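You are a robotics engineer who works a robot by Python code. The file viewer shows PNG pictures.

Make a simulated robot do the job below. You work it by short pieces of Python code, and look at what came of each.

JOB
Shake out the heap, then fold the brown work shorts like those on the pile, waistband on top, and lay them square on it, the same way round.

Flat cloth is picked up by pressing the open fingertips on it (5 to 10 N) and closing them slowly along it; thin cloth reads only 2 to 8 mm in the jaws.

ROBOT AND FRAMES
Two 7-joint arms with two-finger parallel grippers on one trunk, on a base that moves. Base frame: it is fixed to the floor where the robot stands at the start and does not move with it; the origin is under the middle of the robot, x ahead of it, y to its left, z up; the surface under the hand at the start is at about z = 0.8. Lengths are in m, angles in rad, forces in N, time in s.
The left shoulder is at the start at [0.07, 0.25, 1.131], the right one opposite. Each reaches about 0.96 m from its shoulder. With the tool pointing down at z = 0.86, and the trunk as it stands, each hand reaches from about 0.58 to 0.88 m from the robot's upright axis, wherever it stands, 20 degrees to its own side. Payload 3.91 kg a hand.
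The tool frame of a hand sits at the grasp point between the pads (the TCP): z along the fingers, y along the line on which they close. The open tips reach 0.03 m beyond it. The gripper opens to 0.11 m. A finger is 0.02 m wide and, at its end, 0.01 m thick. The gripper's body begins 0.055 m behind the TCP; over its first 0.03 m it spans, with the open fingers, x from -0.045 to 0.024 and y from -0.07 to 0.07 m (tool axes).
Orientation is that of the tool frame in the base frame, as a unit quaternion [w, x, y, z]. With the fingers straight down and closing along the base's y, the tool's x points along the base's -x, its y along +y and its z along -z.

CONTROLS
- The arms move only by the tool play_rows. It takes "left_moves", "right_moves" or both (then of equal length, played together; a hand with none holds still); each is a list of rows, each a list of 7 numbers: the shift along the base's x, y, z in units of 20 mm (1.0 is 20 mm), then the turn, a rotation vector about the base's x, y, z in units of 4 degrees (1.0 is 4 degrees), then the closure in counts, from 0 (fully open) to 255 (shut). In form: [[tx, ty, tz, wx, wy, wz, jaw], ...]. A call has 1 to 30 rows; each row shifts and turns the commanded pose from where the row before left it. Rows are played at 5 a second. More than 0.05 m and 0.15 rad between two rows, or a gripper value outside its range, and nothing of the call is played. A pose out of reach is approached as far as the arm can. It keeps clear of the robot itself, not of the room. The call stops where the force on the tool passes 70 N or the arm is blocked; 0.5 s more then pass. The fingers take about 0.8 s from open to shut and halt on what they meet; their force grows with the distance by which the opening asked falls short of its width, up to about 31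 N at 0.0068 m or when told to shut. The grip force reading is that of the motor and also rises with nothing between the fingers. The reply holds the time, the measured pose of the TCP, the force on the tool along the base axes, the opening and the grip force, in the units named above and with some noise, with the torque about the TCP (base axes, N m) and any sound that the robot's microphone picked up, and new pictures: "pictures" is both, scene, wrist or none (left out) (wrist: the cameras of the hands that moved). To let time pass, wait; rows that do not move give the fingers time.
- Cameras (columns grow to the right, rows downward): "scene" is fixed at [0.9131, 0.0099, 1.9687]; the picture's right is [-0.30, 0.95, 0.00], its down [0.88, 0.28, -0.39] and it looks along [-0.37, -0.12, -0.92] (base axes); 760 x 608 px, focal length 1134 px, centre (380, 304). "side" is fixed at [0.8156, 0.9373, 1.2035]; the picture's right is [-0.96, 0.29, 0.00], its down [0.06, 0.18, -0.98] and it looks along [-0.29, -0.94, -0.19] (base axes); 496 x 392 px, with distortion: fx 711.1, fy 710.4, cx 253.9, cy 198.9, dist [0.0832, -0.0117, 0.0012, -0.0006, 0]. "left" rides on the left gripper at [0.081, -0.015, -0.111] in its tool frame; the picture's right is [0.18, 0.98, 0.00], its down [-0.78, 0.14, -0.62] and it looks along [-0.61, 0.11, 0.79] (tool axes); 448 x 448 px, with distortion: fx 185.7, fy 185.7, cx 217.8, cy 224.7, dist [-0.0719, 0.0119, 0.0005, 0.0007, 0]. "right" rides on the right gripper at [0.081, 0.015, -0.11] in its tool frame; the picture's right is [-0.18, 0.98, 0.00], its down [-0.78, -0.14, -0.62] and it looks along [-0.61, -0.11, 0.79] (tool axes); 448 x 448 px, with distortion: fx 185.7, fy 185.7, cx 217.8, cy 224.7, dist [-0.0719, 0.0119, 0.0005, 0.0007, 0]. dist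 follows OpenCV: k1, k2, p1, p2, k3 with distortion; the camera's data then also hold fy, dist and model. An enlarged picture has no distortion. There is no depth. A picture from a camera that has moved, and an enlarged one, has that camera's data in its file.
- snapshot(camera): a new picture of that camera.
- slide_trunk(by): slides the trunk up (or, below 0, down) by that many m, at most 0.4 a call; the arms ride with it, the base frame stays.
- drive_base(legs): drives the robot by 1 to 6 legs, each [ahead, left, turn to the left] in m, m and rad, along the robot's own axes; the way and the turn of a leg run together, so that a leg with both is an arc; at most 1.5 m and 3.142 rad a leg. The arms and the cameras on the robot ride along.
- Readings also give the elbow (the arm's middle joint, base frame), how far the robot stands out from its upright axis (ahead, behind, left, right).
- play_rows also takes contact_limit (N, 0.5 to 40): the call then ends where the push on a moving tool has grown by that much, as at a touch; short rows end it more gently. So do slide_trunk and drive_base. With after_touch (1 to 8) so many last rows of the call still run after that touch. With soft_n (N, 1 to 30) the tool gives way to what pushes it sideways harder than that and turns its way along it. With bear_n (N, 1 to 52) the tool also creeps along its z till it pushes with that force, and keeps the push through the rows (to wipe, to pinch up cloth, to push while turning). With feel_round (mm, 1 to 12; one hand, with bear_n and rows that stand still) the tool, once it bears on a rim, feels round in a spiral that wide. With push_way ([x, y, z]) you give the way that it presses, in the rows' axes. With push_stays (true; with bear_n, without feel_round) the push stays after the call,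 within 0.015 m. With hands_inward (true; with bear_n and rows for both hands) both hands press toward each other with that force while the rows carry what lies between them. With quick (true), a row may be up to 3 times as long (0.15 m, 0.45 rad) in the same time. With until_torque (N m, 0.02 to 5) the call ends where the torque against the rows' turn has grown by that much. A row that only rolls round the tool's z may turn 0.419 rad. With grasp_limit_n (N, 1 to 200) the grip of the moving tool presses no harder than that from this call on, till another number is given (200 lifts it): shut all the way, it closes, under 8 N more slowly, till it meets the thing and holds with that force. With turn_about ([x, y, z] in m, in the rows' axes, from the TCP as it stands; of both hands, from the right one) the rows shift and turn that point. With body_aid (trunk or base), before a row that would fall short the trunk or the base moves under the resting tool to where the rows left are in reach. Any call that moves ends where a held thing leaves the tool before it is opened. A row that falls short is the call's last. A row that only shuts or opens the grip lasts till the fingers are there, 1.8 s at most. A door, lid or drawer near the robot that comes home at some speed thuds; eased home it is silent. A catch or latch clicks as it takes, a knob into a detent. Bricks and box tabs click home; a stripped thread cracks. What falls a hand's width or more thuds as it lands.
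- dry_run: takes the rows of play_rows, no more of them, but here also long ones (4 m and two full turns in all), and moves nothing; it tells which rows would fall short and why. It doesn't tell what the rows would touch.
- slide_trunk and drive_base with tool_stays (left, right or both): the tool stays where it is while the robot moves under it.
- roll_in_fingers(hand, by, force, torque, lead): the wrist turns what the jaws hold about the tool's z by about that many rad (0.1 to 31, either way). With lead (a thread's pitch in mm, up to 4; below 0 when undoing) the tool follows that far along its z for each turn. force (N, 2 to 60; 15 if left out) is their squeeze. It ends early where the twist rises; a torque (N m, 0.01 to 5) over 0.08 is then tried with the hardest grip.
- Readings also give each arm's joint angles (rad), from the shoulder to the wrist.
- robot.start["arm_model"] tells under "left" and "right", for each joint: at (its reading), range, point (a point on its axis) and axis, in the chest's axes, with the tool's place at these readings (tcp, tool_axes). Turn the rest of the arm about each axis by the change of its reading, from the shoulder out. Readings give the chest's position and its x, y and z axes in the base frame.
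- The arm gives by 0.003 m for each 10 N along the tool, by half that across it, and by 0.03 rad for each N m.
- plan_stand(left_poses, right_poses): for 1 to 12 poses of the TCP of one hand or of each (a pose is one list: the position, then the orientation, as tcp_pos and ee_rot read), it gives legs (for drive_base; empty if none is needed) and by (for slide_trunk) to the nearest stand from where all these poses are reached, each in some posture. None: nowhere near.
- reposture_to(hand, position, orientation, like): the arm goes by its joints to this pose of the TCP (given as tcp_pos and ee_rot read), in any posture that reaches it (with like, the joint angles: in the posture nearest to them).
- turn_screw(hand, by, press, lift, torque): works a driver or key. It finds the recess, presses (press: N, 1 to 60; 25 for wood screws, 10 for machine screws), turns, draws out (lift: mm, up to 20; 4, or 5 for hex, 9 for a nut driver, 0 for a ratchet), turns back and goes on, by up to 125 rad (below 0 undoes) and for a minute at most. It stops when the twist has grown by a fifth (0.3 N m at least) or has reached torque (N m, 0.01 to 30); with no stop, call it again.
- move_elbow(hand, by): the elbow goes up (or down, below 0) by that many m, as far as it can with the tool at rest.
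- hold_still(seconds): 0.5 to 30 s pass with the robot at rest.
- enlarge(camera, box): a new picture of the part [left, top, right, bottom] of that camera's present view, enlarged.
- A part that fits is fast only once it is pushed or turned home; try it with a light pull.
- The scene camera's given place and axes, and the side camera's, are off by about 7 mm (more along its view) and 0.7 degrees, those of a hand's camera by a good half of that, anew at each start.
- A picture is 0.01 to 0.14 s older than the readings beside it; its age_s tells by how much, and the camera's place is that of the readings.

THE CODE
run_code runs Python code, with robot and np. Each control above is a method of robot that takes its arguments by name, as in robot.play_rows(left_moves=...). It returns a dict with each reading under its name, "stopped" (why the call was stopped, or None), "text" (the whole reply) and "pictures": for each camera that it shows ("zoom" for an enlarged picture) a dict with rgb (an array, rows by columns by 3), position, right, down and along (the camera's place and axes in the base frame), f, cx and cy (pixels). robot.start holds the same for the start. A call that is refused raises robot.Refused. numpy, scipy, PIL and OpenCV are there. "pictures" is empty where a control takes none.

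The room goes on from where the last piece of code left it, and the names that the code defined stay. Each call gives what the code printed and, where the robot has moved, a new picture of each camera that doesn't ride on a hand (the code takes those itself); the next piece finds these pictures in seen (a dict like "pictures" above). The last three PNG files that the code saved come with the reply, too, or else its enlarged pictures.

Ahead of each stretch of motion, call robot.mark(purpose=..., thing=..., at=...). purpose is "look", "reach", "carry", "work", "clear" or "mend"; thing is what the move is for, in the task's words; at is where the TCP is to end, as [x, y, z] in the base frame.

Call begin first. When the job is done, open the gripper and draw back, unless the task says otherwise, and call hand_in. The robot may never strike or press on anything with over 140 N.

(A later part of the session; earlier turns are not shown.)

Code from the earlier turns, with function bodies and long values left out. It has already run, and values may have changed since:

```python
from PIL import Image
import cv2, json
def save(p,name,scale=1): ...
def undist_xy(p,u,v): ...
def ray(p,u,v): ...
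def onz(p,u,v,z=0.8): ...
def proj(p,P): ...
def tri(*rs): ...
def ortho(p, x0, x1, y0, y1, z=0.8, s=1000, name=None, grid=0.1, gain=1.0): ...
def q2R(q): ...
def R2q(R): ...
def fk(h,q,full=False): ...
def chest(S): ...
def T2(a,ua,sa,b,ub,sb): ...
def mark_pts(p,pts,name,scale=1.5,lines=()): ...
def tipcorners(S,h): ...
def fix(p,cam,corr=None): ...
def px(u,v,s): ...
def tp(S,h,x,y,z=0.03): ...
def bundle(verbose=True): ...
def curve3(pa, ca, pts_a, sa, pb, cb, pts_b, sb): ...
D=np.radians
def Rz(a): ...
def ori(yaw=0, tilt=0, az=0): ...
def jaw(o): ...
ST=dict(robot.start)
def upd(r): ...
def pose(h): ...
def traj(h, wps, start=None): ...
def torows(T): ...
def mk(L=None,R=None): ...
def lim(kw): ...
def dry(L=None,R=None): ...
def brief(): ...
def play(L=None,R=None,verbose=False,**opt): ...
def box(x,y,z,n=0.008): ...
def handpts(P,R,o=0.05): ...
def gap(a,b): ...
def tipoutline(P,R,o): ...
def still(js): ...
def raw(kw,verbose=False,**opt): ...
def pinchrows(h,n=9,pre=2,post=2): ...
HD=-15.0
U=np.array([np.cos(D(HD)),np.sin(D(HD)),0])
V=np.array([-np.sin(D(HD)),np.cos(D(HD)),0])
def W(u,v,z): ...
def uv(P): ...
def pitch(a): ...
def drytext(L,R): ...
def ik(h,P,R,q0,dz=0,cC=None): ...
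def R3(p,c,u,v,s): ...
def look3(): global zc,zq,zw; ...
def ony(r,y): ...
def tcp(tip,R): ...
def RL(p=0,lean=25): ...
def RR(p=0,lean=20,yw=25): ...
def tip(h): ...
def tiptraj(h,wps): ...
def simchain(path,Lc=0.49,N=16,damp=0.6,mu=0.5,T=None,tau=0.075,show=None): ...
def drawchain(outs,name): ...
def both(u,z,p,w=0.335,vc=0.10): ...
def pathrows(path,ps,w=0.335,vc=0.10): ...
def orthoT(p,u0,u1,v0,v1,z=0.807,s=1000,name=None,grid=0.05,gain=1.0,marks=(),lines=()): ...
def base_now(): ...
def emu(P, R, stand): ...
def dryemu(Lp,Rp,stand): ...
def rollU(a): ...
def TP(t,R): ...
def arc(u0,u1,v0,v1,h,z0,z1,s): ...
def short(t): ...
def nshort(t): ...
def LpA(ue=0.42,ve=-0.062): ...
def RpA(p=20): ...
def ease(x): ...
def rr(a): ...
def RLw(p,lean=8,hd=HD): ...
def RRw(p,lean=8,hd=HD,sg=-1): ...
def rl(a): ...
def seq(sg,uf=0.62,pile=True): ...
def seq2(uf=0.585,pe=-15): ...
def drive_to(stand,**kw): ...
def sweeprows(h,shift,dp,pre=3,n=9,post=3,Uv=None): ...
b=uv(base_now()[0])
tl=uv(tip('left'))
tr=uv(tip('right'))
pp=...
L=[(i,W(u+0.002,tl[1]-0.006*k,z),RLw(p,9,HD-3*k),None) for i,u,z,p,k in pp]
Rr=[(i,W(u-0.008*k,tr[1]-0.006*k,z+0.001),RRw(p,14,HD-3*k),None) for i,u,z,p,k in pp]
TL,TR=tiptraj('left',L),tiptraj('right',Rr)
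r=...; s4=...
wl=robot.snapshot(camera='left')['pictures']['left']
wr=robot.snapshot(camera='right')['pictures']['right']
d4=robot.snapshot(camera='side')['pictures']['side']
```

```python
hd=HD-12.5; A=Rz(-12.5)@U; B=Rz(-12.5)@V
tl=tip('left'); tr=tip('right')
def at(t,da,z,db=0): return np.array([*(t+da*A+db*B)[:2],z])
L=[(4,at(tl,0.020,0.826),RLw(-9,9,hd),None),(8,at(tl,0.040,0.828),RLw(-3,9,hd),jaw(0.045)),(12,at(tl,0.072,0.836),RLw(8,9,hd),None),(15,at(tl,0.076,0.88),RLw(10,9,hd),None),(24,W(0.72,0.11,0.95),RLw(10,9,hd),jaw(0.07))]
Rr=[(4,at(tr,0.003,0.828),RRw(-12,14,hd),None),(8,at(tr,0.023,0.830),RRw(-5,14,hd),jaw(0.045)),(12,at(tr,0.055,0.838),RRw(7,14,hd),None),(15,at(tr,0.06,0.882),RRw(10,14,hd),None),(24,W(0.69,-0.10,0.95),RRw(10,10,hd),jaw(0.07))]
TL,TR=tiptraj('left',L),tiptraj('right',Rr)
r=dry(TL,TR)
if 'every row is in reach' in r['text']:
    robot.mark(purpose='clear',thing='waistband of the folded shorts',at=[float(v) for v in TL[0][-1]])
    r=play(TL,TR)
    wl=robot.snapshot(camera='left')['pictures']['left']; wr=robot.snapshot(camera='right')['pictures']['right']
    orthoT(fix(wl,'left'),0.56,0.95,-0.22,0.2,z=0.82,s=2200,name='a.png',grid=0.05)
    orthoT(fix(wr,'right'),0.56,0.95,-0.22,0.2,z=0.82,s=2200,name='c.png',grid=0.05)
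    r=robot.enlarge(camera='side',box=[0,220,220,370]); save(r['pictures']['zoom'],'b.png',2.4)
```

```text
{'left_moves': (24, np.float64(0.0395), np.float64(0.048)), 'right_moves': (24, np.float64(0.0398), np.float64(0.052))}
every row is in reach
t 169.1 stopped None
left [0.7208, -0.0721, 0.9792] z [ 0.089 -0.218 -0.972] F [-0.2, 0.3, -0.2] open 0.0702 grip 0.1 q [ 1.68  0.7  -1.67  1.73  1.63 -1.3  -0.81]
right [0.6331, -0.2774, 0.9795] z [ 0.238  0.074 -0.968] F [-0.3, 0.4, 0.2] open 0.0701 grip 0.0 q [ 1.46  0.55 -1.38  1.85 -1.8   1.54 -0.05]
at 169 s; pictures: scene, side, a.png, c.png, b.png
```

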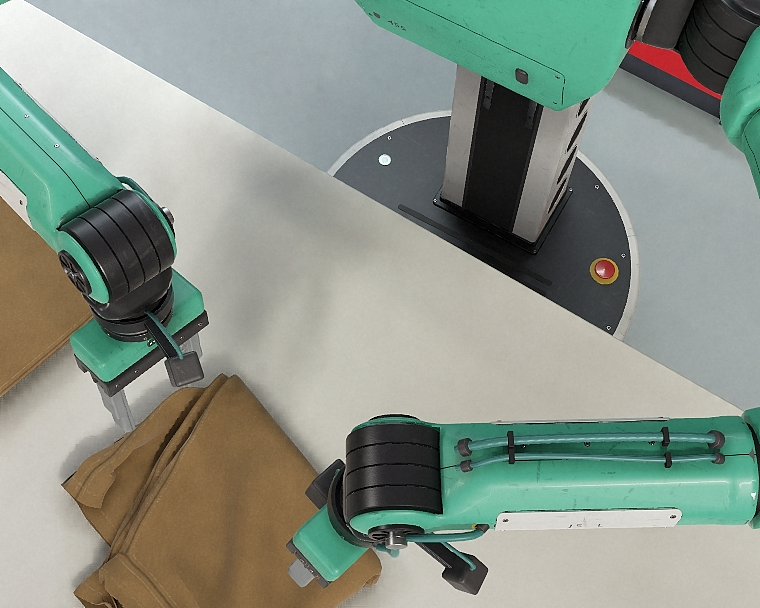

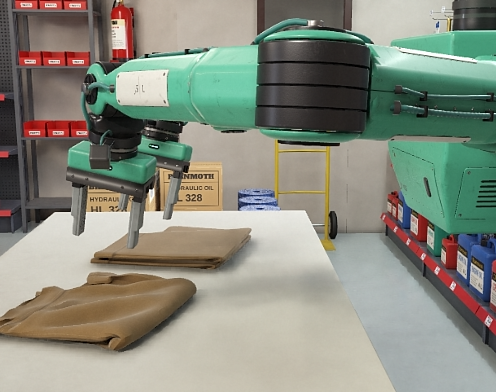

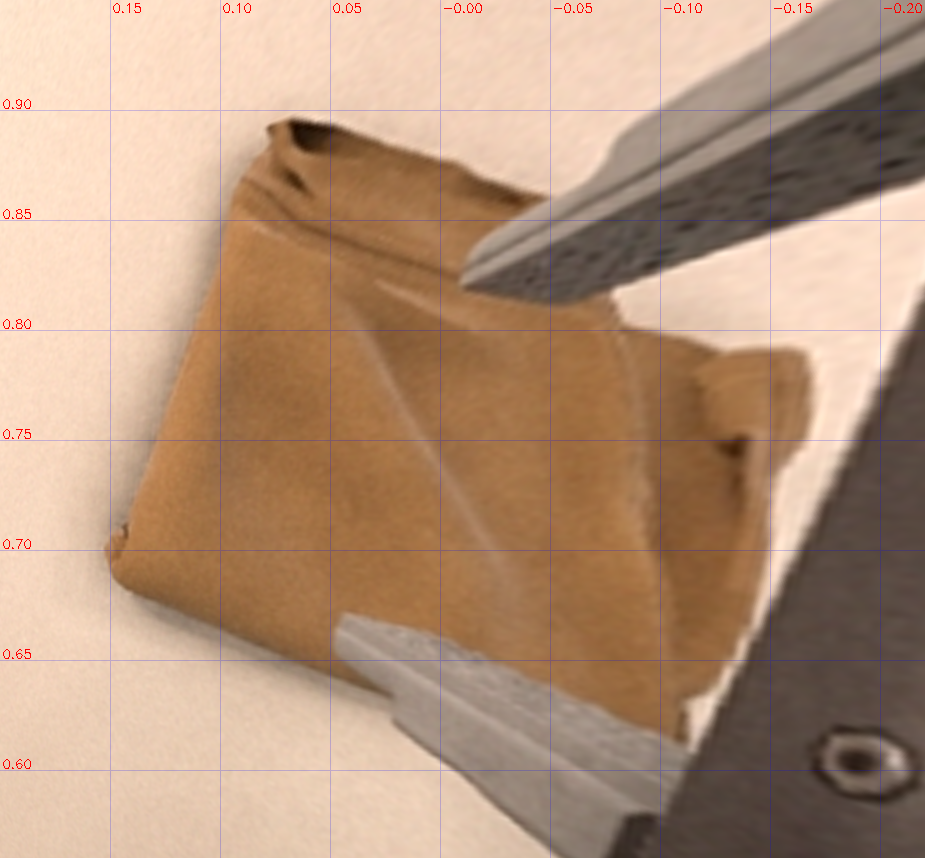

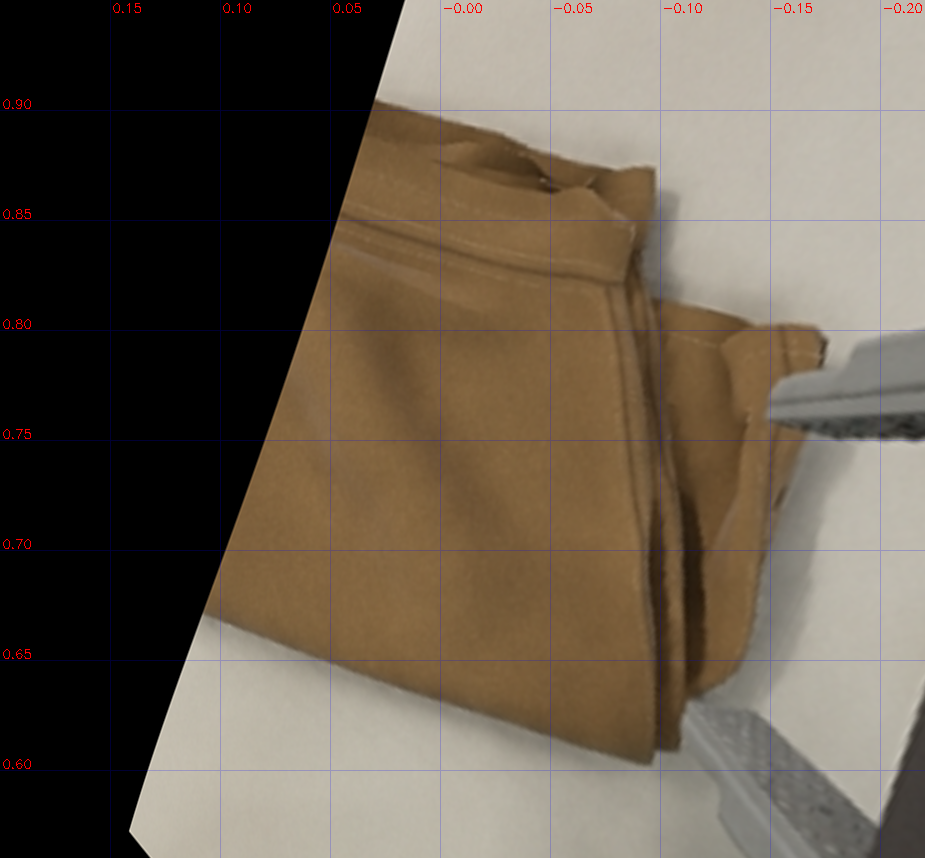

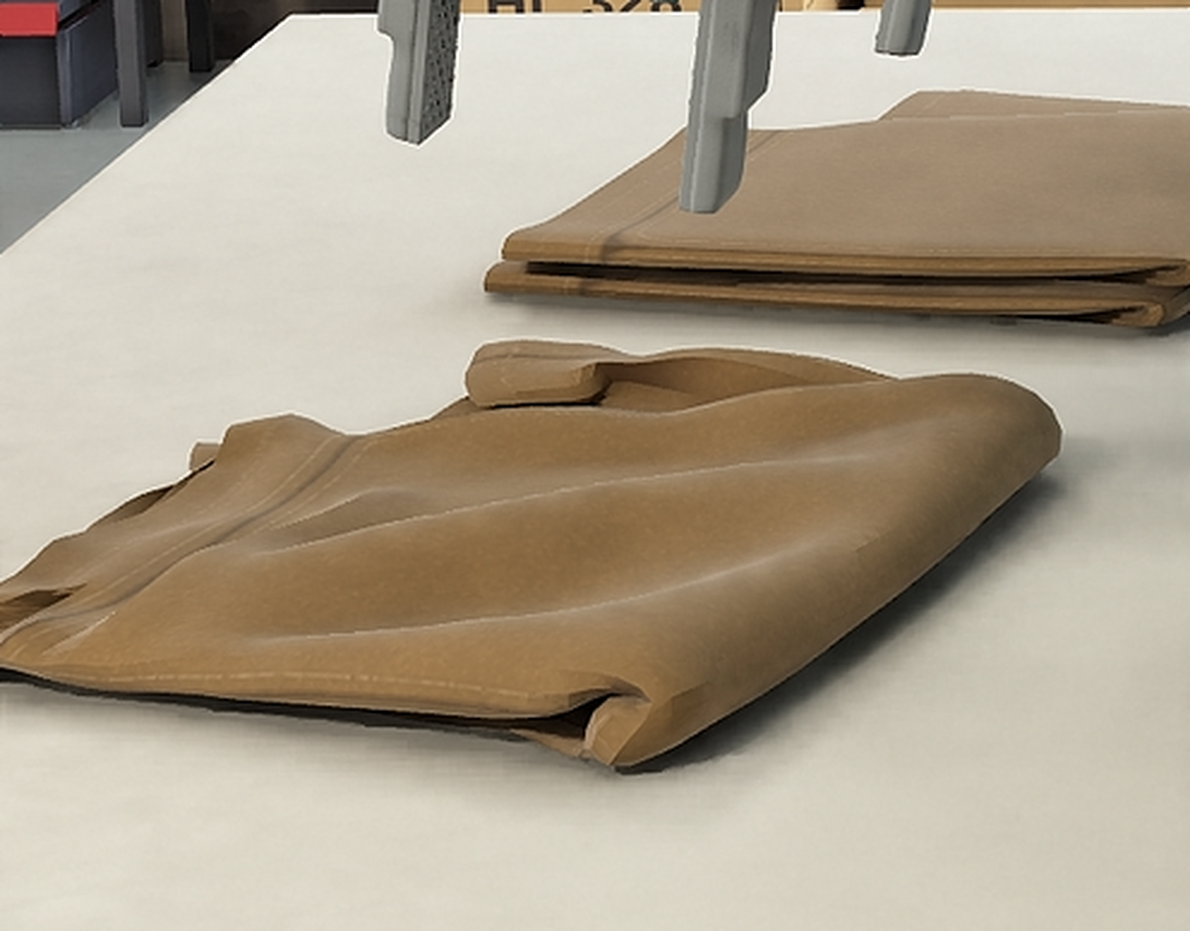

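```python
pS=robot.snapshot(camera='scene')['pictures']['scene']; pD=robot.snapshot(camera='side')['pictures']['side']
pL=robot.snapshot(camera='left')['pictures']['left']; pR=robot.snapshot(camera='right')['pictures']['right']
save(pS,'s.png',1.5); 
im=np.concatenate([cv2.resize(np.asarray(pL['rgb']),None,fx=2,fy=2,interpolation=cv2.INTER_CUBIC),cv2.resize(np.asarray(pR['rgb']),None,fx=2,fy=2,interpolation=cv2.INTER_CUBIC)],1)
Image.fromarray(im.astype('uint8')).save('w.png')
save(pD,'d.png',2)
brief()
print(uv(base_now()[0]),base_now()[1])
for h in('left','right'): print(h,uv(tip(h)),ST[h+'_joint angles'],uv(ST[h+'_elbow']))
print(ST['stands out'],ST['trunk travel left (down, up)'])
print(robot.start['arm_model'])
```

```text
t 169.1 stopped None
left [0.7208, -0.0721, 0.9792] z [ 0.089 -0.218 -0.972] F [-0.2, 0.3, -0.2] open 0.0702 grip 0.1 q [ 1.68  0.7  -1.67  1.73  1.63 -1.3  -0.81]
right [0.6331, -0.2774, 0.9795] z [ 0.238  0.074 -0.968] F [-0.3, 0.4, 0.2] open 0.0701 grip 0.0 q [ 1.46  0.55 -1.38  1.85 -1.8   1.54 -0.05]
[ 0.095 -0.058  0.   ] -12.547775713365029
left [0.719 0.111 0.95 ] [1.679, 0.695, -1.667, 1.728, 1.628, -1.297, -0.81] [0.464 0.449 1.179]
right [ 0.69 -0.1   0.95] [1.459, 0.545, -1.384, 1.848, -1.805, 1.538, -0.047] [ 0.532 -0.481  1.112]
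[0.68, 0.29, 0.56, 0.52] [-0.585, 0.355]
{'left': {'at': [1.90311, 0.54768, -1.62822, 1.49627, 1.84883, -1.71234, 0.9622], 'range': [[-1.15192, 2.96706], [-0.40143, 2.56563], [-2.56563, 2.56563], [0.03491, 2.51327], [-2.86234, 2.86234], [-2.00713, 2.00713], [-3.00197, 3.00197]], 'point': [[0.0657, 0.1751, 0.0005], [0.0657, 0.2507, 0.0004], [0.1624, 0.3132, 0.0342], [0.3983, 0.442, 0.1153], [0.4809, 0.3577, 0.1371], [0.6239, 0.1536, 0.1719], [0.6238, 0.1537, 0.1169]], 'axis': [[0.0, -1.0, 0.0006], [-0.3298, 0.0006, 0.9441], [-0.8059, -0.5209, -0.2812], [0.301, 0.0485, -0.9524], [-0.5684, 0.811, -0.1384], [-0.8189, -0.5739, 0.0001], [0.0017, -0.0022, 1.0]], 'slides': [False, False, False, False, False, False, False], 'tcp': [0.6236, 0.154, -0.0181], 'tool_axes': [[-1.0, -0.0027, 0.0017], [-0.0026, 1.0, 0.0022], [-0.0017, 0.0022, -1.0]]}, 'right': {'at': [1.92405, 1.08176, -1.56504, 2.23838, -1.24791, 1.71967, -1.96402], 'range': [[-1.15192, 2.96706], [-0.40143, 2.56563], [-2.56563, 2.56563], [0.03491, 2.51327], [-2.86234, 2.86234], [-2.00713, 2.00713], [-3.00197, 3.00197]], 'point': [[0.0657, -0.1737, 0.0007], [0.0657, -0.2493, 0.0007], [0.1186, -0.3552, 0.0205], [0.2583, -0.593, 0.0729], [0.3199, -0.4926, 0.0965], [0.4143, -0.2623, 0.1328], [0.4148, -0.2627, 0.0778]], 'axis': [[0.0, -1.0, 0.0006], [0.3496, -0.0006, -0.9369], [0.4402, -0.8827, 0.1648], [-0.3543, -0.0021, 0.9351], [0.3754, 0.9155, 0.1443], [-0.9246, 0.3808, -0.0102], [0.0079, -0.0077, -0.9999]], 'slides': [False, False, False, False, False, False, False], 'tcp': [0.4159, -0.2637, -0.0572], 'tool_axes': [[-1.0, -0.0026, -0.0079], [-0.0026, 1.0, -0.0077], [0.0079, -0.0077, -0.9999]]}}
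at 169 s; pictures: s.png, w.png, d.png
```

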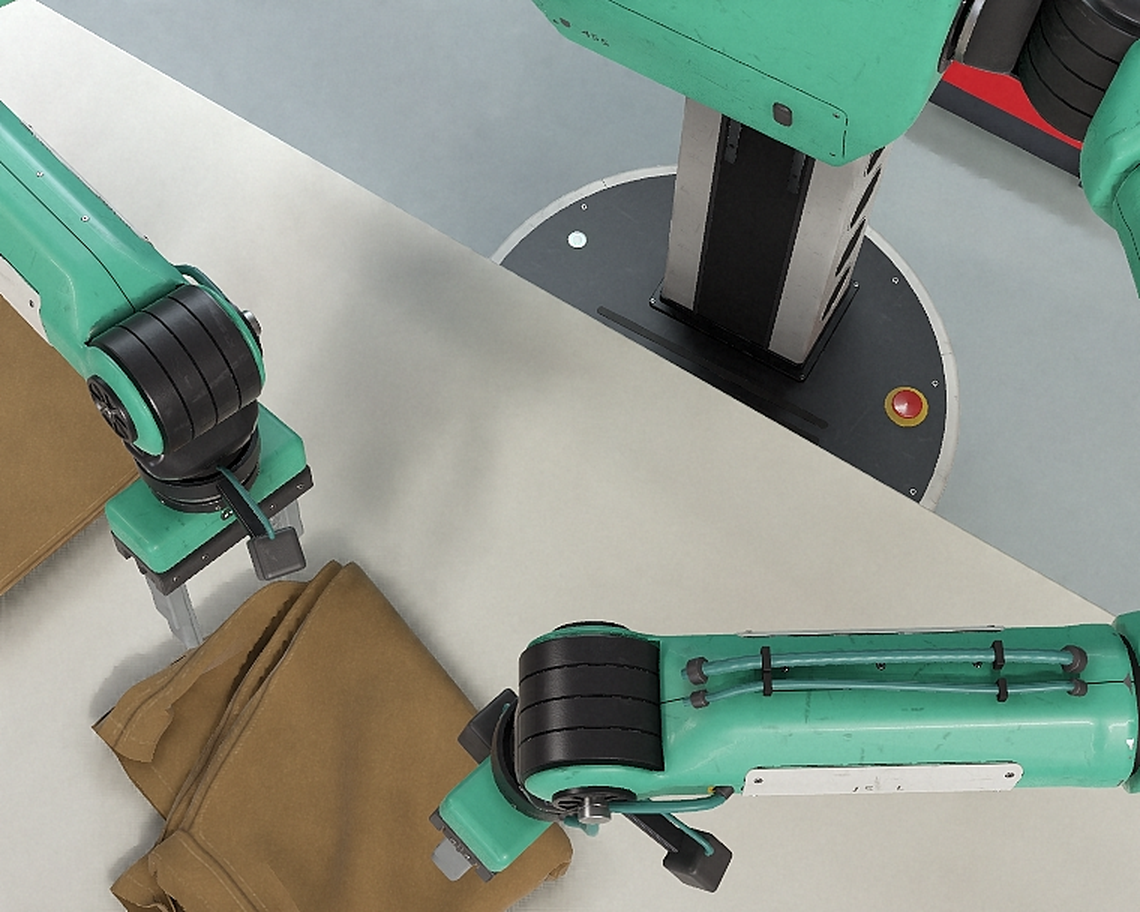

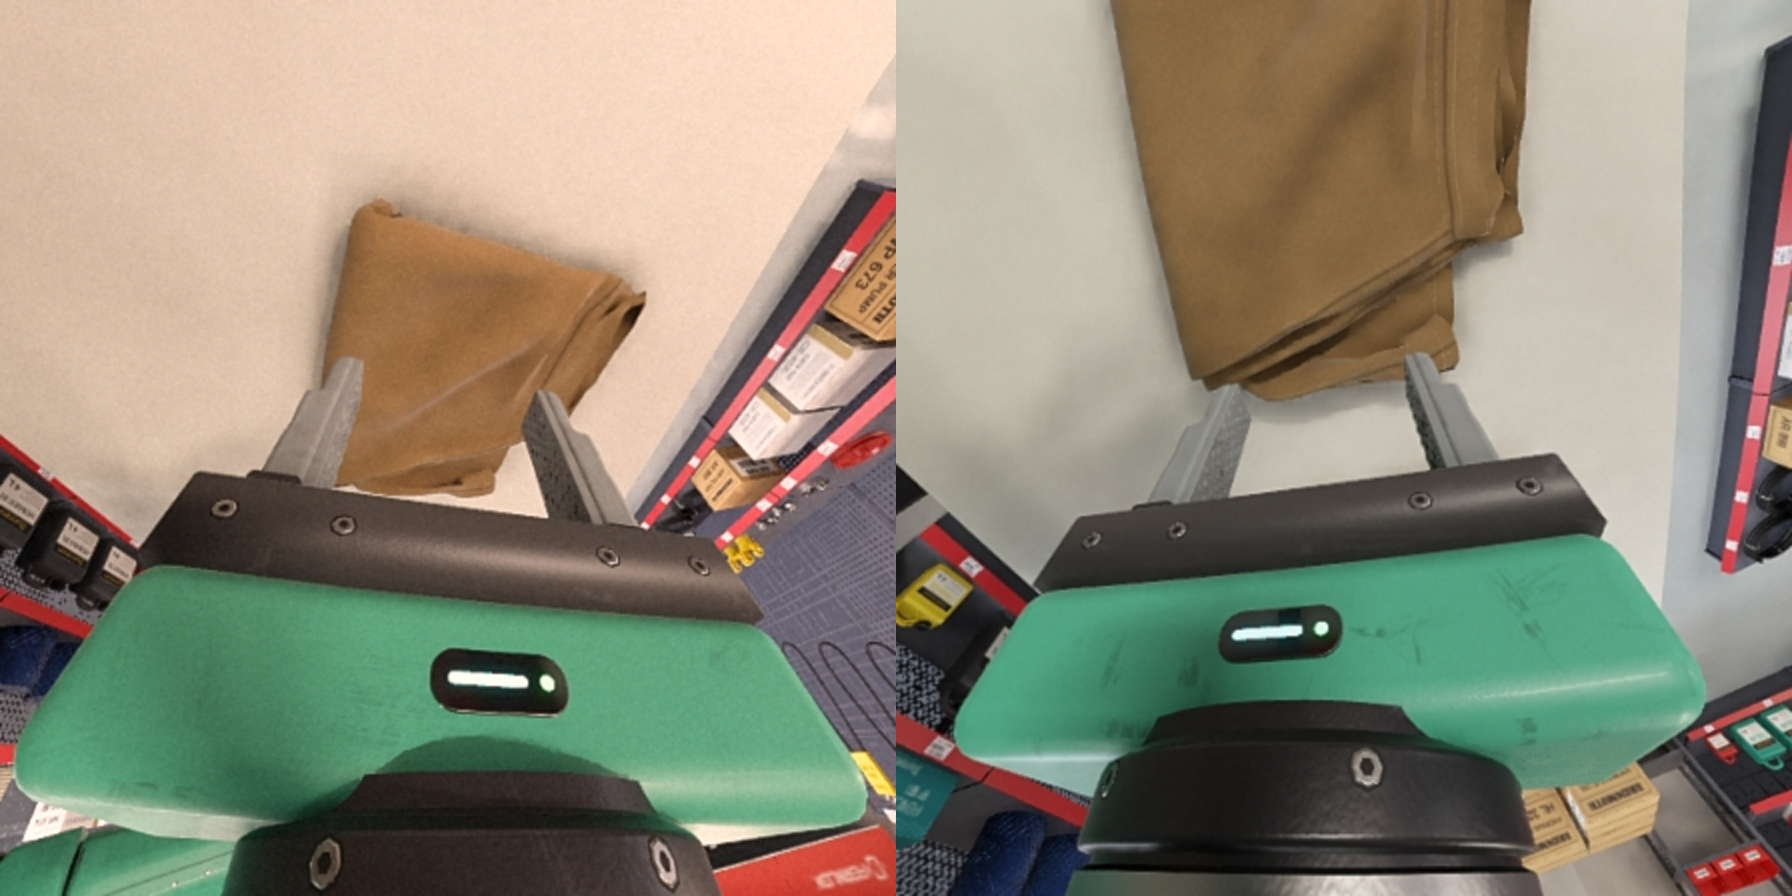

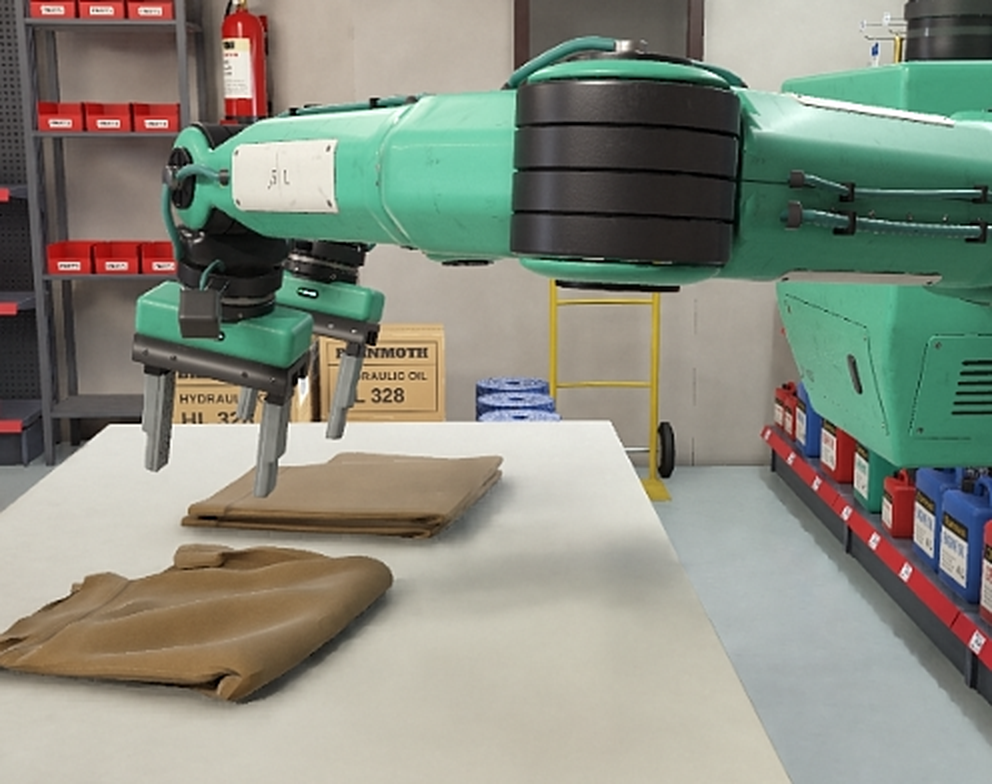

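```python
fS=fix(pS,'scene'); fL=fix(pL,'left'); fR=fix(pR,'right'); fD=fix(pD,'side')
a=orthoT(fS,0.55,0.95,-0.25,0.2,z=0.82,s=1500); b=orthoT(fL,0.55,0.95,-0.25,0.2,z=0.82,s=1500); c=orthoT(fR,0.55,0.95,-0.25,0.2,z=0.82,s=1500)
Image.fromarray(np.concatenate([a,b,c],1)).save('o.png')
z=robot.enlarge(camera='side',box=[0,215,270,365])['pictures']['zoom']; save(z,'z.png',1.5)
z2=robot.enlarge(camera='scene',box=[40,350,420,608])['pictures']['zoom']; save(z2,'z2.png',1.5)
```

```text
at 169 s; pictures: z.png, z2.png
```

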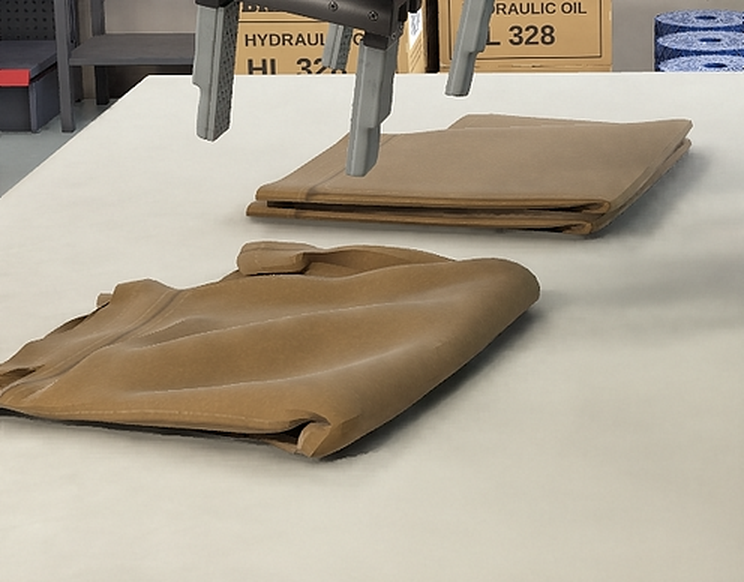

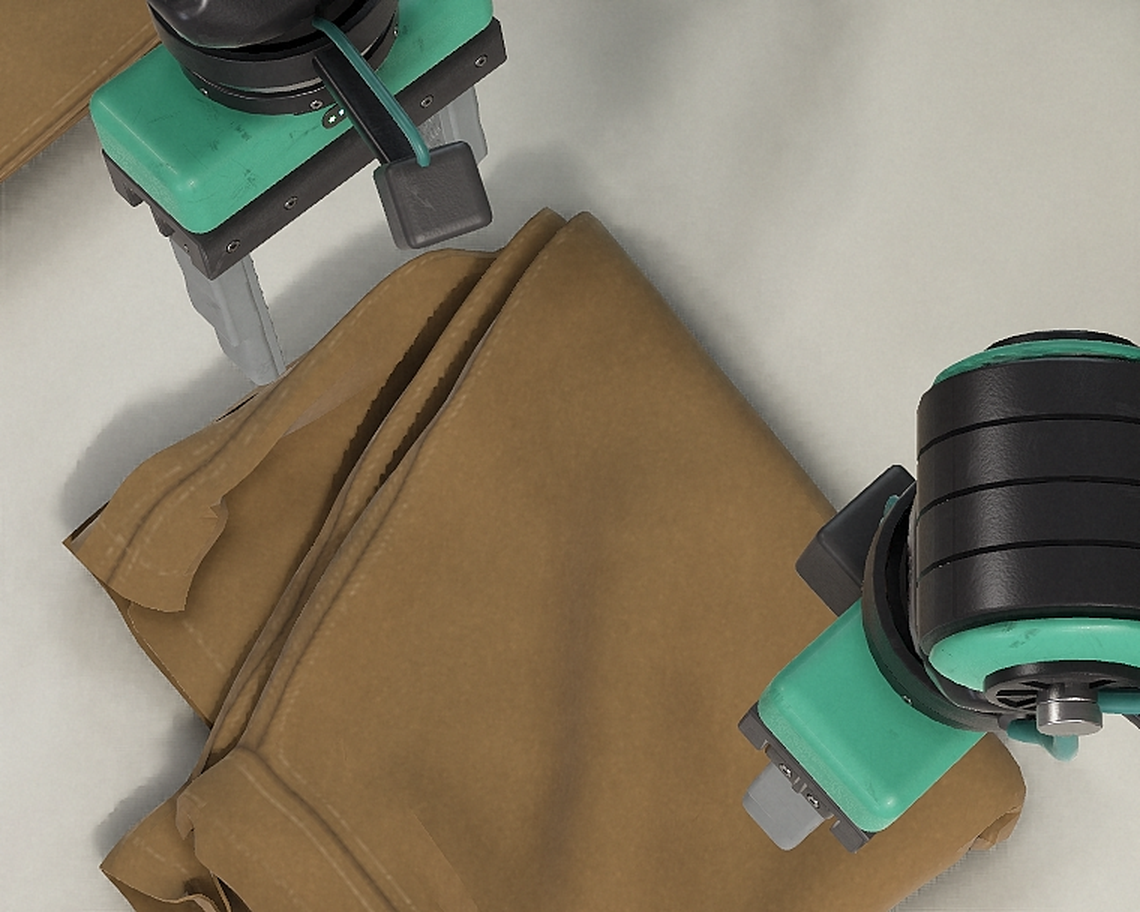

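View o.png

```text
The path o.png is not an absolute path, it should start with `/`. Maybe you meant /o.png?
```

```python
Image.fromarray(np.concatenate([a,b,c],1)).save('o2.png')
```

```text
at 169 s; pictures: none, as the robot has not moved
```

```python
Image.fromarray(np.concatenate([a,c],1)).save('o3.png'); Image.fromarray(b).save('o4.png'); print(a.shape)
```

```text
(600, 675, 3)
at 169 s; pictures: o3.png, o4.png
```

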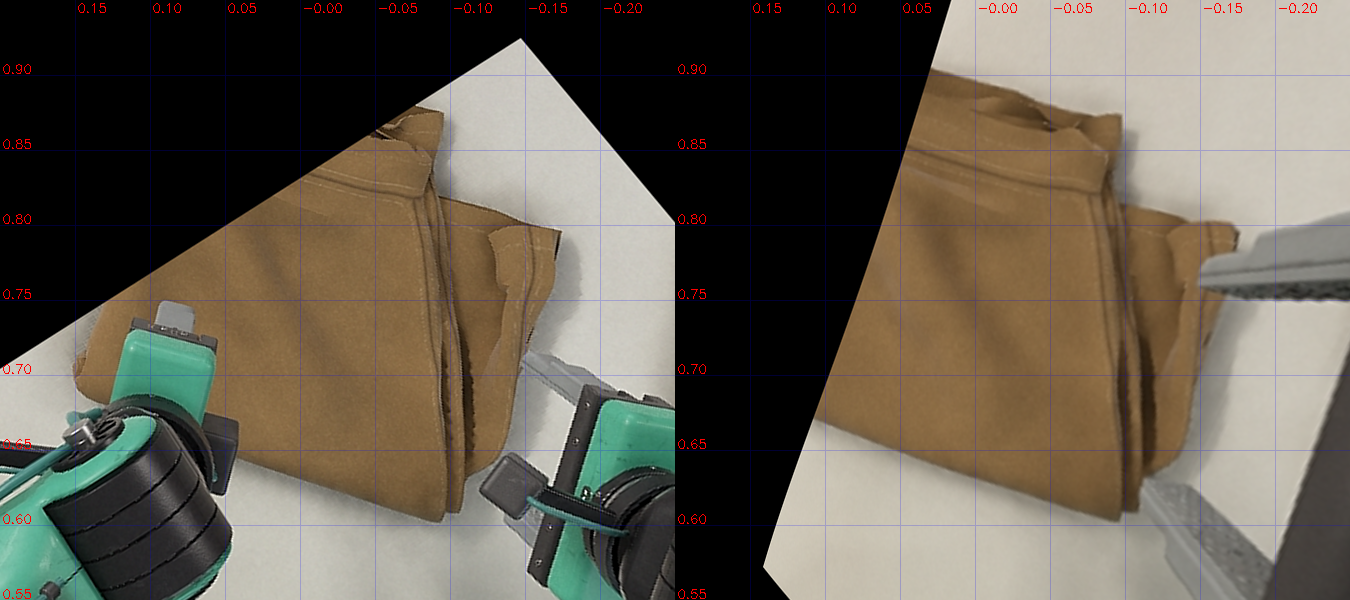

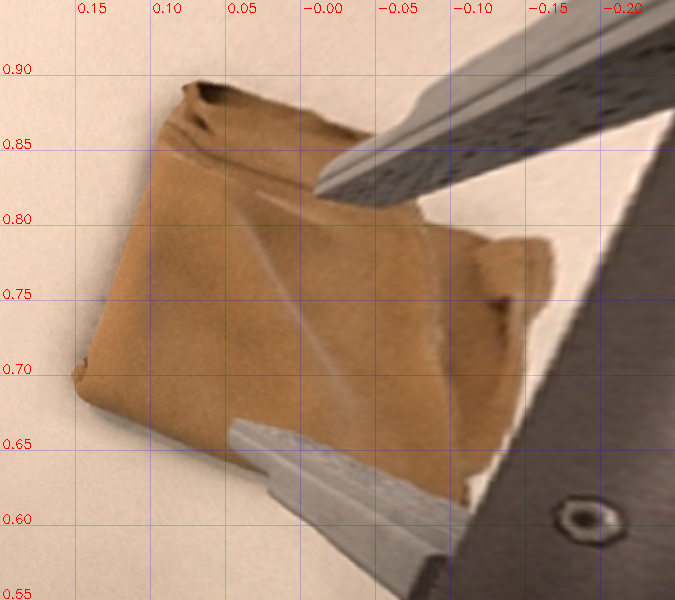

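```python
zl=robot.enlarge(camera='left',box=[150,85,335,270])['pictures']['zoom']; save(zl,'zl.png',2)
zr=robot.enlarge(camera='right',box=[100,0,330,230])['pictures']['zoom']; save(zr,'zr.png',2)
print(uv(fL['position']),uv(fR['position']))
print(np.asarray(zl['rgb']).shape)
```

```text
[0.7   0.212 1.068] [ 0.69  -0.052  1.105]
(448, 448, 3)
at 169 s; pictures: zl.png, zr.png
```

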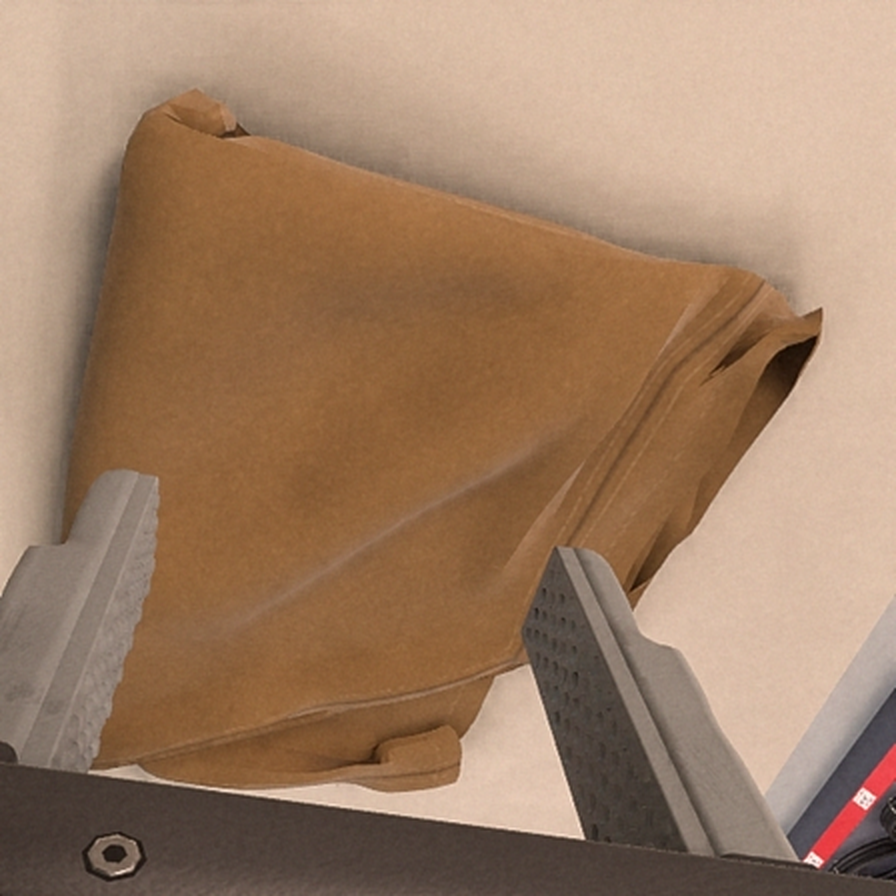

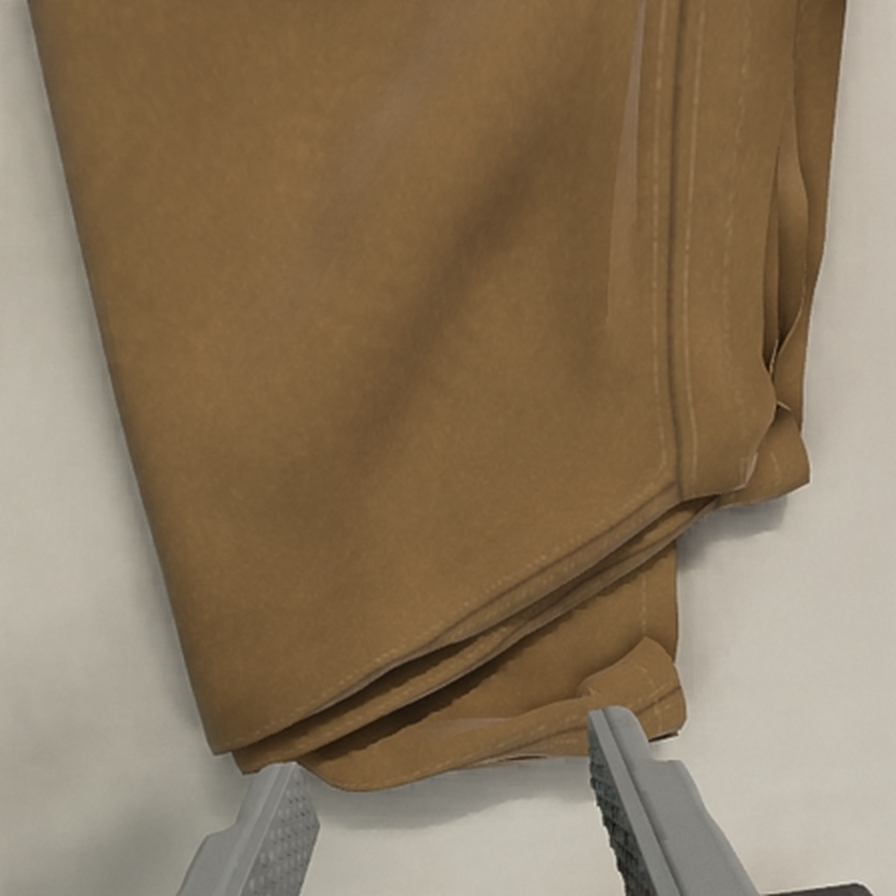

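```python
Z=np.array([0,0,1.])
def axes(ang): a=np.cos(D(ang))*U+np.sin(D(ang))*V; return a,np.cross(Z,a)
AK,BK=axes(-18.8); AP,BP=axes(-13.2); HK=HD-18.8; HP=HD-13.2
PaL=W(0.675,0.117,0); PaR=W(0.614,-0.056,0); C0=W(0.686,0.147,0); C1=W(0.559,-0.244,0)
bL=(PaL-C0)@BK; bR=(PaR-C0)@BK; print('lateral',bL,bR,'along',(PaL-C0)@AK,(PaR-C0)@AK)
def farT(F,p,o,a): return F-(o/2+0.005)*(a*np.cos(D(p))+Z*np.sin(D(p)))
LEAN=3
def RR_(h,p,hd,lean=LEAN): return RLw(p,lean,hd) if h=='left' else RRw(p,lean,hd)
Lp=[];Rp=[]
for s,z,p,o in[(0.01,0.86,6,0.07),(0.048,0.815,6,0.07),(0.048,0.818,24,0.02),(0.12,0.93,24,0.02),(0.2,1.05,20,0.02),(0.22,1.12,20,0.02)]:
    Lp.append(TP(farT(PaL+AK*s+Z*z,p,o,AK),RR_('left',p,HK))); Rp.append(TP(farT(PaR+AK*s+Z*z,p,o,AK),RR_('right',p,HK)))
b0,h0=base_now(); now=(uv(b0)[0],uv(b0)[1],h0,0)
print('pick',nshort(dryemu(Lp,Rp,now)),[round(gap(handpts(*l,0.07),handpts(*r,0.07)),3) for l,r in zip(Lp,Rp)])
def layposes(pend):
    Lp=[];Rp=[]
    for s,z,p in[(0.28,1.12,20),(0.26,1.06,20),(0.17,0.96,28),(0.09,0.88,pend),(0.035,0.84,pend),(-0.02,0.85,pend),(-0.05,0.95,20)]:
        Lp.append(TP(C1+BP*bL+AP*s+Z*z,RR_('left',p,HP))); Rp.append(TP(C1+BP*bR+AP*s+Z*z,RR_('right',p,HP)))
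    return Lp,Rp
for st in[(0.095,-0.2,-12.5,0),(0.05,-0.25,-12.5,0),(0.05,-0.3,-12.5,0),(0.03,-0.36,-12.5,0),(0.05,-0.25,-20,0),(0.044,-0.25,-28,0),(0.0,-0.25,-28,0),(0.0,-0.3,-20,0),(0.0,-0.15,-28,0)]:
    print(st,[nshort(dryemu(*layposes(pe),st)) for pe in(30,40)])
```

```text
lateral -0.03194440045100652 -0.2153729298600832 along -0.000745171004357362 -0.0027388105965364287
pick OK [np.float64(0.05), np.float64(0.05), np.float64(0.05), np.float64(0.05), np.float64(0.05), np.float64(0.05)]
(0.095, -0.2, -12.5, 0) ['R:6,7(joint 4 at its end (1  0.048)', 'R:5,6,7(joint 4 at its end (1  0.022)']
(0.05, -0.25, -12.5, 0) ['R:7(joint 4 at its end (1  0.095)', 'R:6,7(joint 4 at its end (1  0.015)']
(0.05, -0.3, -12.5, 0) ['OK', 'R:7(joint 4 at its end (1  0.095)']
(0.03, -0.36, -12.5, 0) ['OK', 'OK']
(0.05, -0.25, -20, 0) ['OK', 'OK']
(0.044, -0.25, -28, 0) ['OK', 'OK']
(0.0, -0.25, -28, 0) ['OK', 'OK']
(0.0, -0.3, -20, 0) ['OK', 'OK']
(0.0, -0.15, -28, 0) ['OK', 'OK']
at 169 s; pictures: scene, side
```

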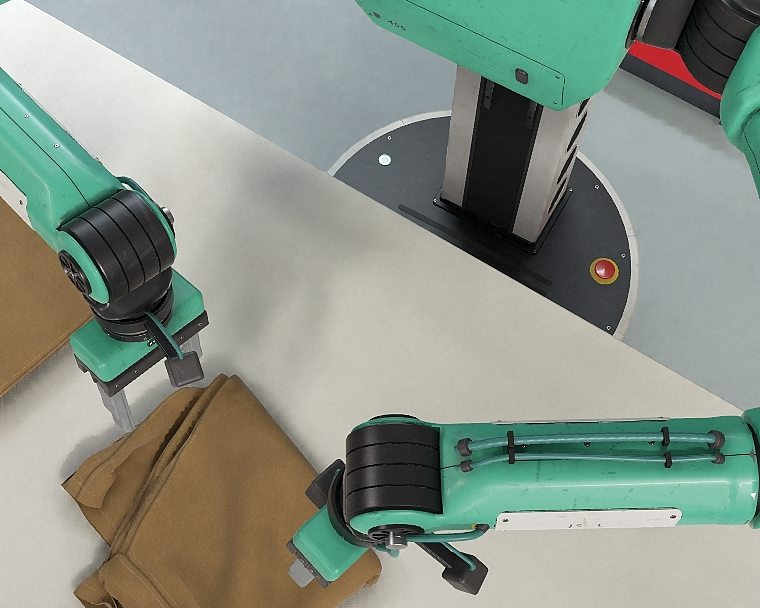

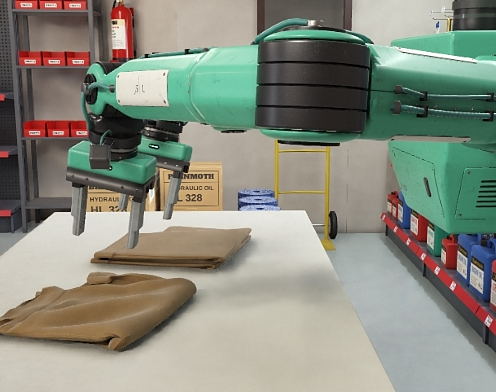

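```python
tL=farT(PaL+AK*0.004+Z*0.847,6,0.07,AK); tR=farT(PaR+AK*0.004+Z*0.862,6,0.07,AK)
RL0=RR_('left',6,HK); RR0=RR_('right',6,HK)
L=tiptraj('left',[(4,tL+Z*0.035+AK*0.008,RL0,jaw(0.07)),(7,tL,RL0,jaw(0.07))]); R=tiptraj('right',[(4,tR+Z*0.035+AK*0.008,RR0,jaw(0.07)),(7,tR,RR0,jaw(0.07))])
robot.mark(purpose='reach',thing='folded brown work shorts (cross fold, both ends)',at=list(map(float,L[0][-1])))
r=play(L,R,pictures='both')
P_=r['pictures']
for h in('left','right'): print(h,uv(tip(h)))
zl=robot.enlarge(camera='left',box=[110,60,340,290])['pictures']['zoom']; zr=robot.enlarge(camera='right',box=[110,60,340,290])['pictures']['zoom']
Image.fromarray(cv2.resize(np.concatenate([zl['rgb'],zr['rgb']],1).astype('uint8'),None,fx=1.7,fy=1.7,interpolation=cv2.INTER_CUBIC)).save('w.png')
z=robot.enlarge(camera='side',box=[40,220,260,375])['pictures']['zoom']; save(z,'z.png',2)
```

```text
t 171.0 stopped None
left [0.6517, -0.0389, 0.8728] z [ 0.053 -0.101 -0.994] F [0.1, -0.3, 0.6] open 0.0702 grip 0.1 q [ 1.56  0.75 -1.78  1.92  1.44 -1.25 -0.75]
right [0.546, -0.1916, 0.8879] z [ 0.109 -0.016 -0.994] F [-0.2, 0.5, 0.0] open 0.0701 grip 0.2 q [ 1.33  0.38 -1.51  1.96 -1.9   1.62  0.36]
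left [0.642 0.129 0.843]
right [ 0.58  -0.043  0.858]
at 171 s; pictures: scene, side, w.png, z.png
```

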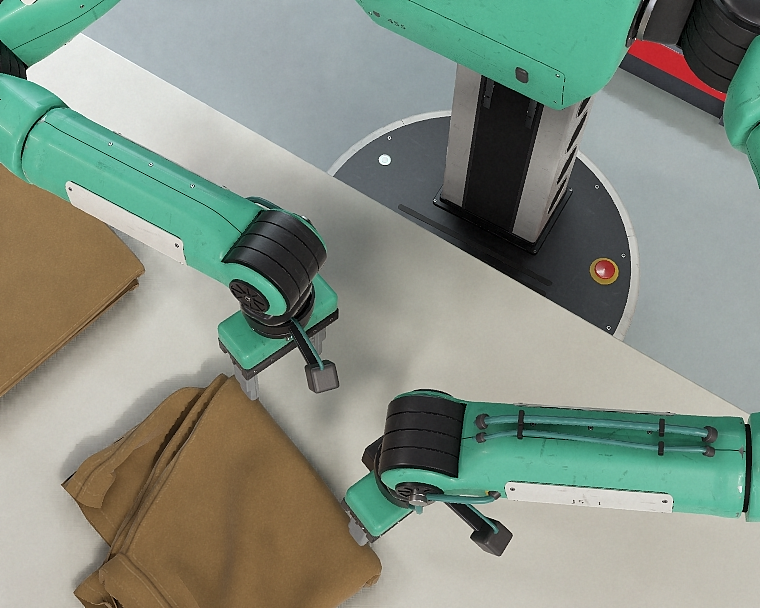

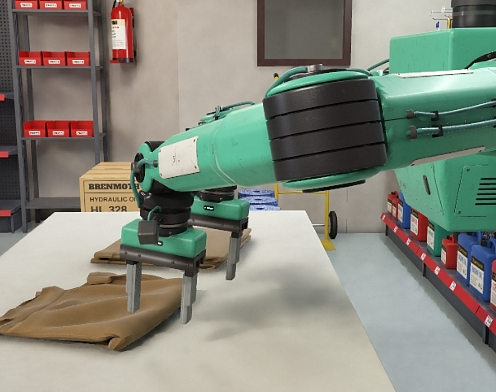

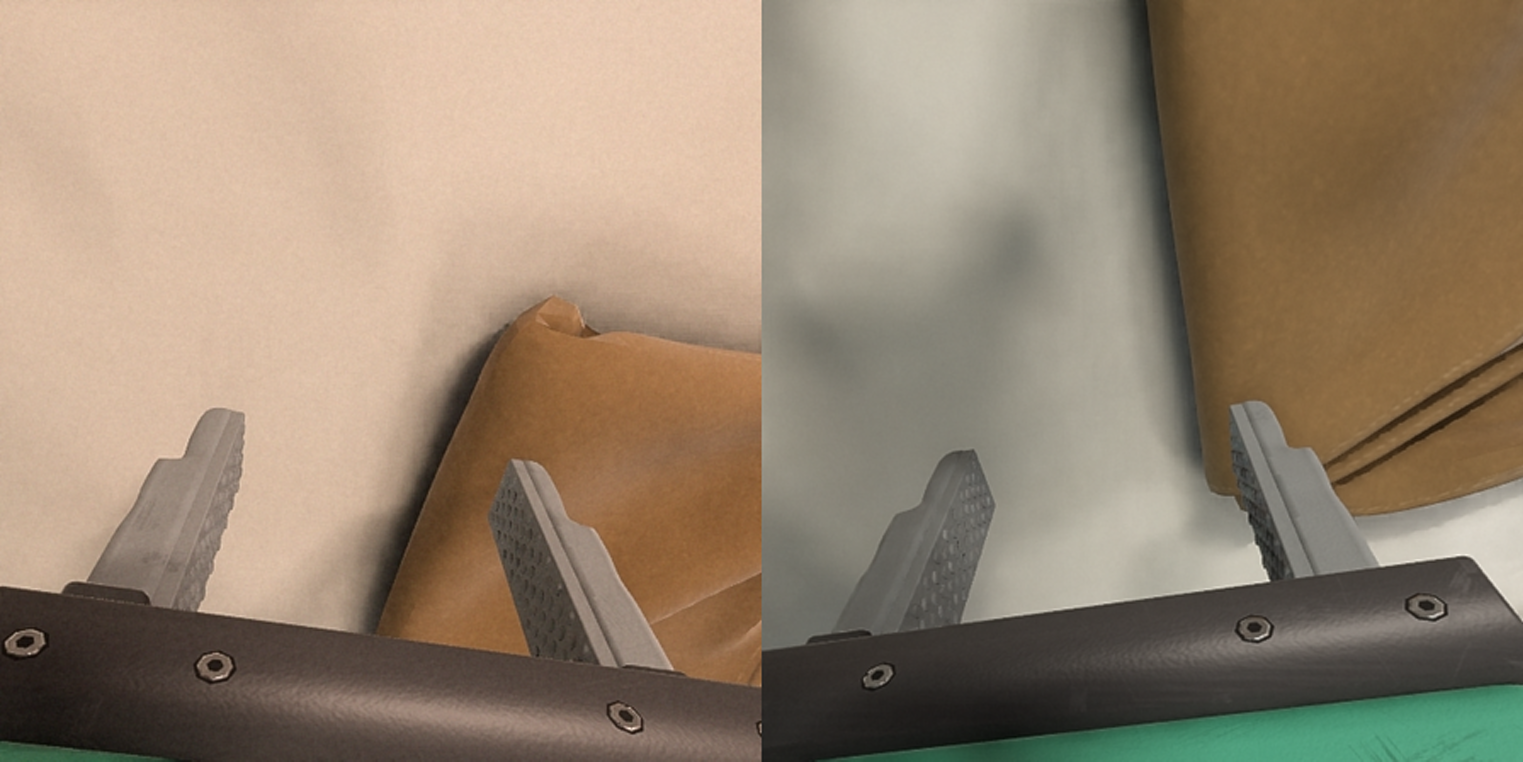

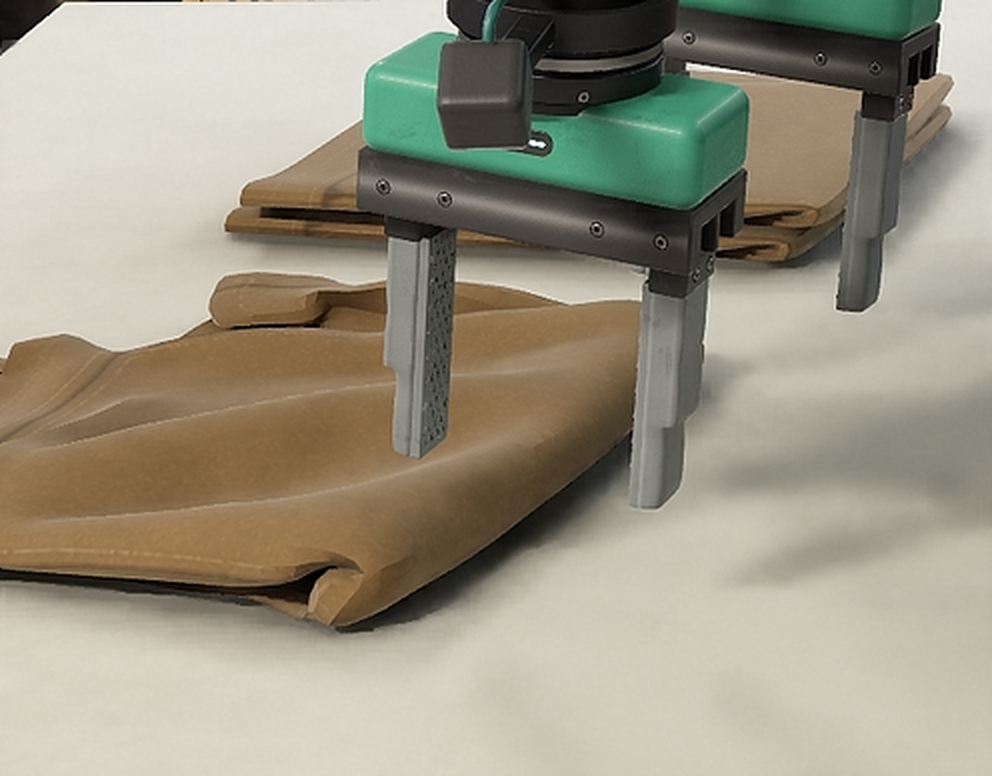

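```python
fL=fix(P_['left'],'left'); fR=fix(P_['right'],'right'); fS=fix(seen['scene'],'scene'); fD=fix(seen['side'],'side')
ln=[[uv(PaL)[:2],uv(PaL+AK*0.05)[:2]],[uv(PaR)[:2],uv(PaR+AK*0.05)[:2]],[uv(PaL)[:2],uv(PaR)[:2]]]
a=orthoT(fL,0.56,0.78,-0.15,0.18,z=0.815,s=2000,lines=ln); b=orthoT(fR,0.56,0.78,-0.15,0.18,z=0.825,s=2000,lines=ln); c=orthoT(fS,0.56,0.78,-0.15,0.18,z=0.825,s=2000,lines=ln)
Image.fromarray(np.concatenate([np.concatenate([a,b],1),np.concatenate([c,0*c],1)],0)).save('o5.png')
# notch tip: left cam and side cam
print(uv(tri(R3(zl,'left',555,297,1.7),R3(z,'side',335,627,2))[0]),tri(R3(zl,'left',555,297,1.7),R3(z,'side',335,627,2))[1])
print(uv(tri(R3(zl,'left',538,318,1.7),R3(z,'side',358,568,2))[0]),tri(R3(zl,'left',538,318,1.7),R3(z,'side',358,568,2))[1])
```

```text
[0.705 0.148 0.801] [0.002768546229758019, 0.002768546229757717]
[0.695 0.151 0.821] [0.00445627651028533, 0.004456276510285051]
at 171 s; pictures: o5.png
```

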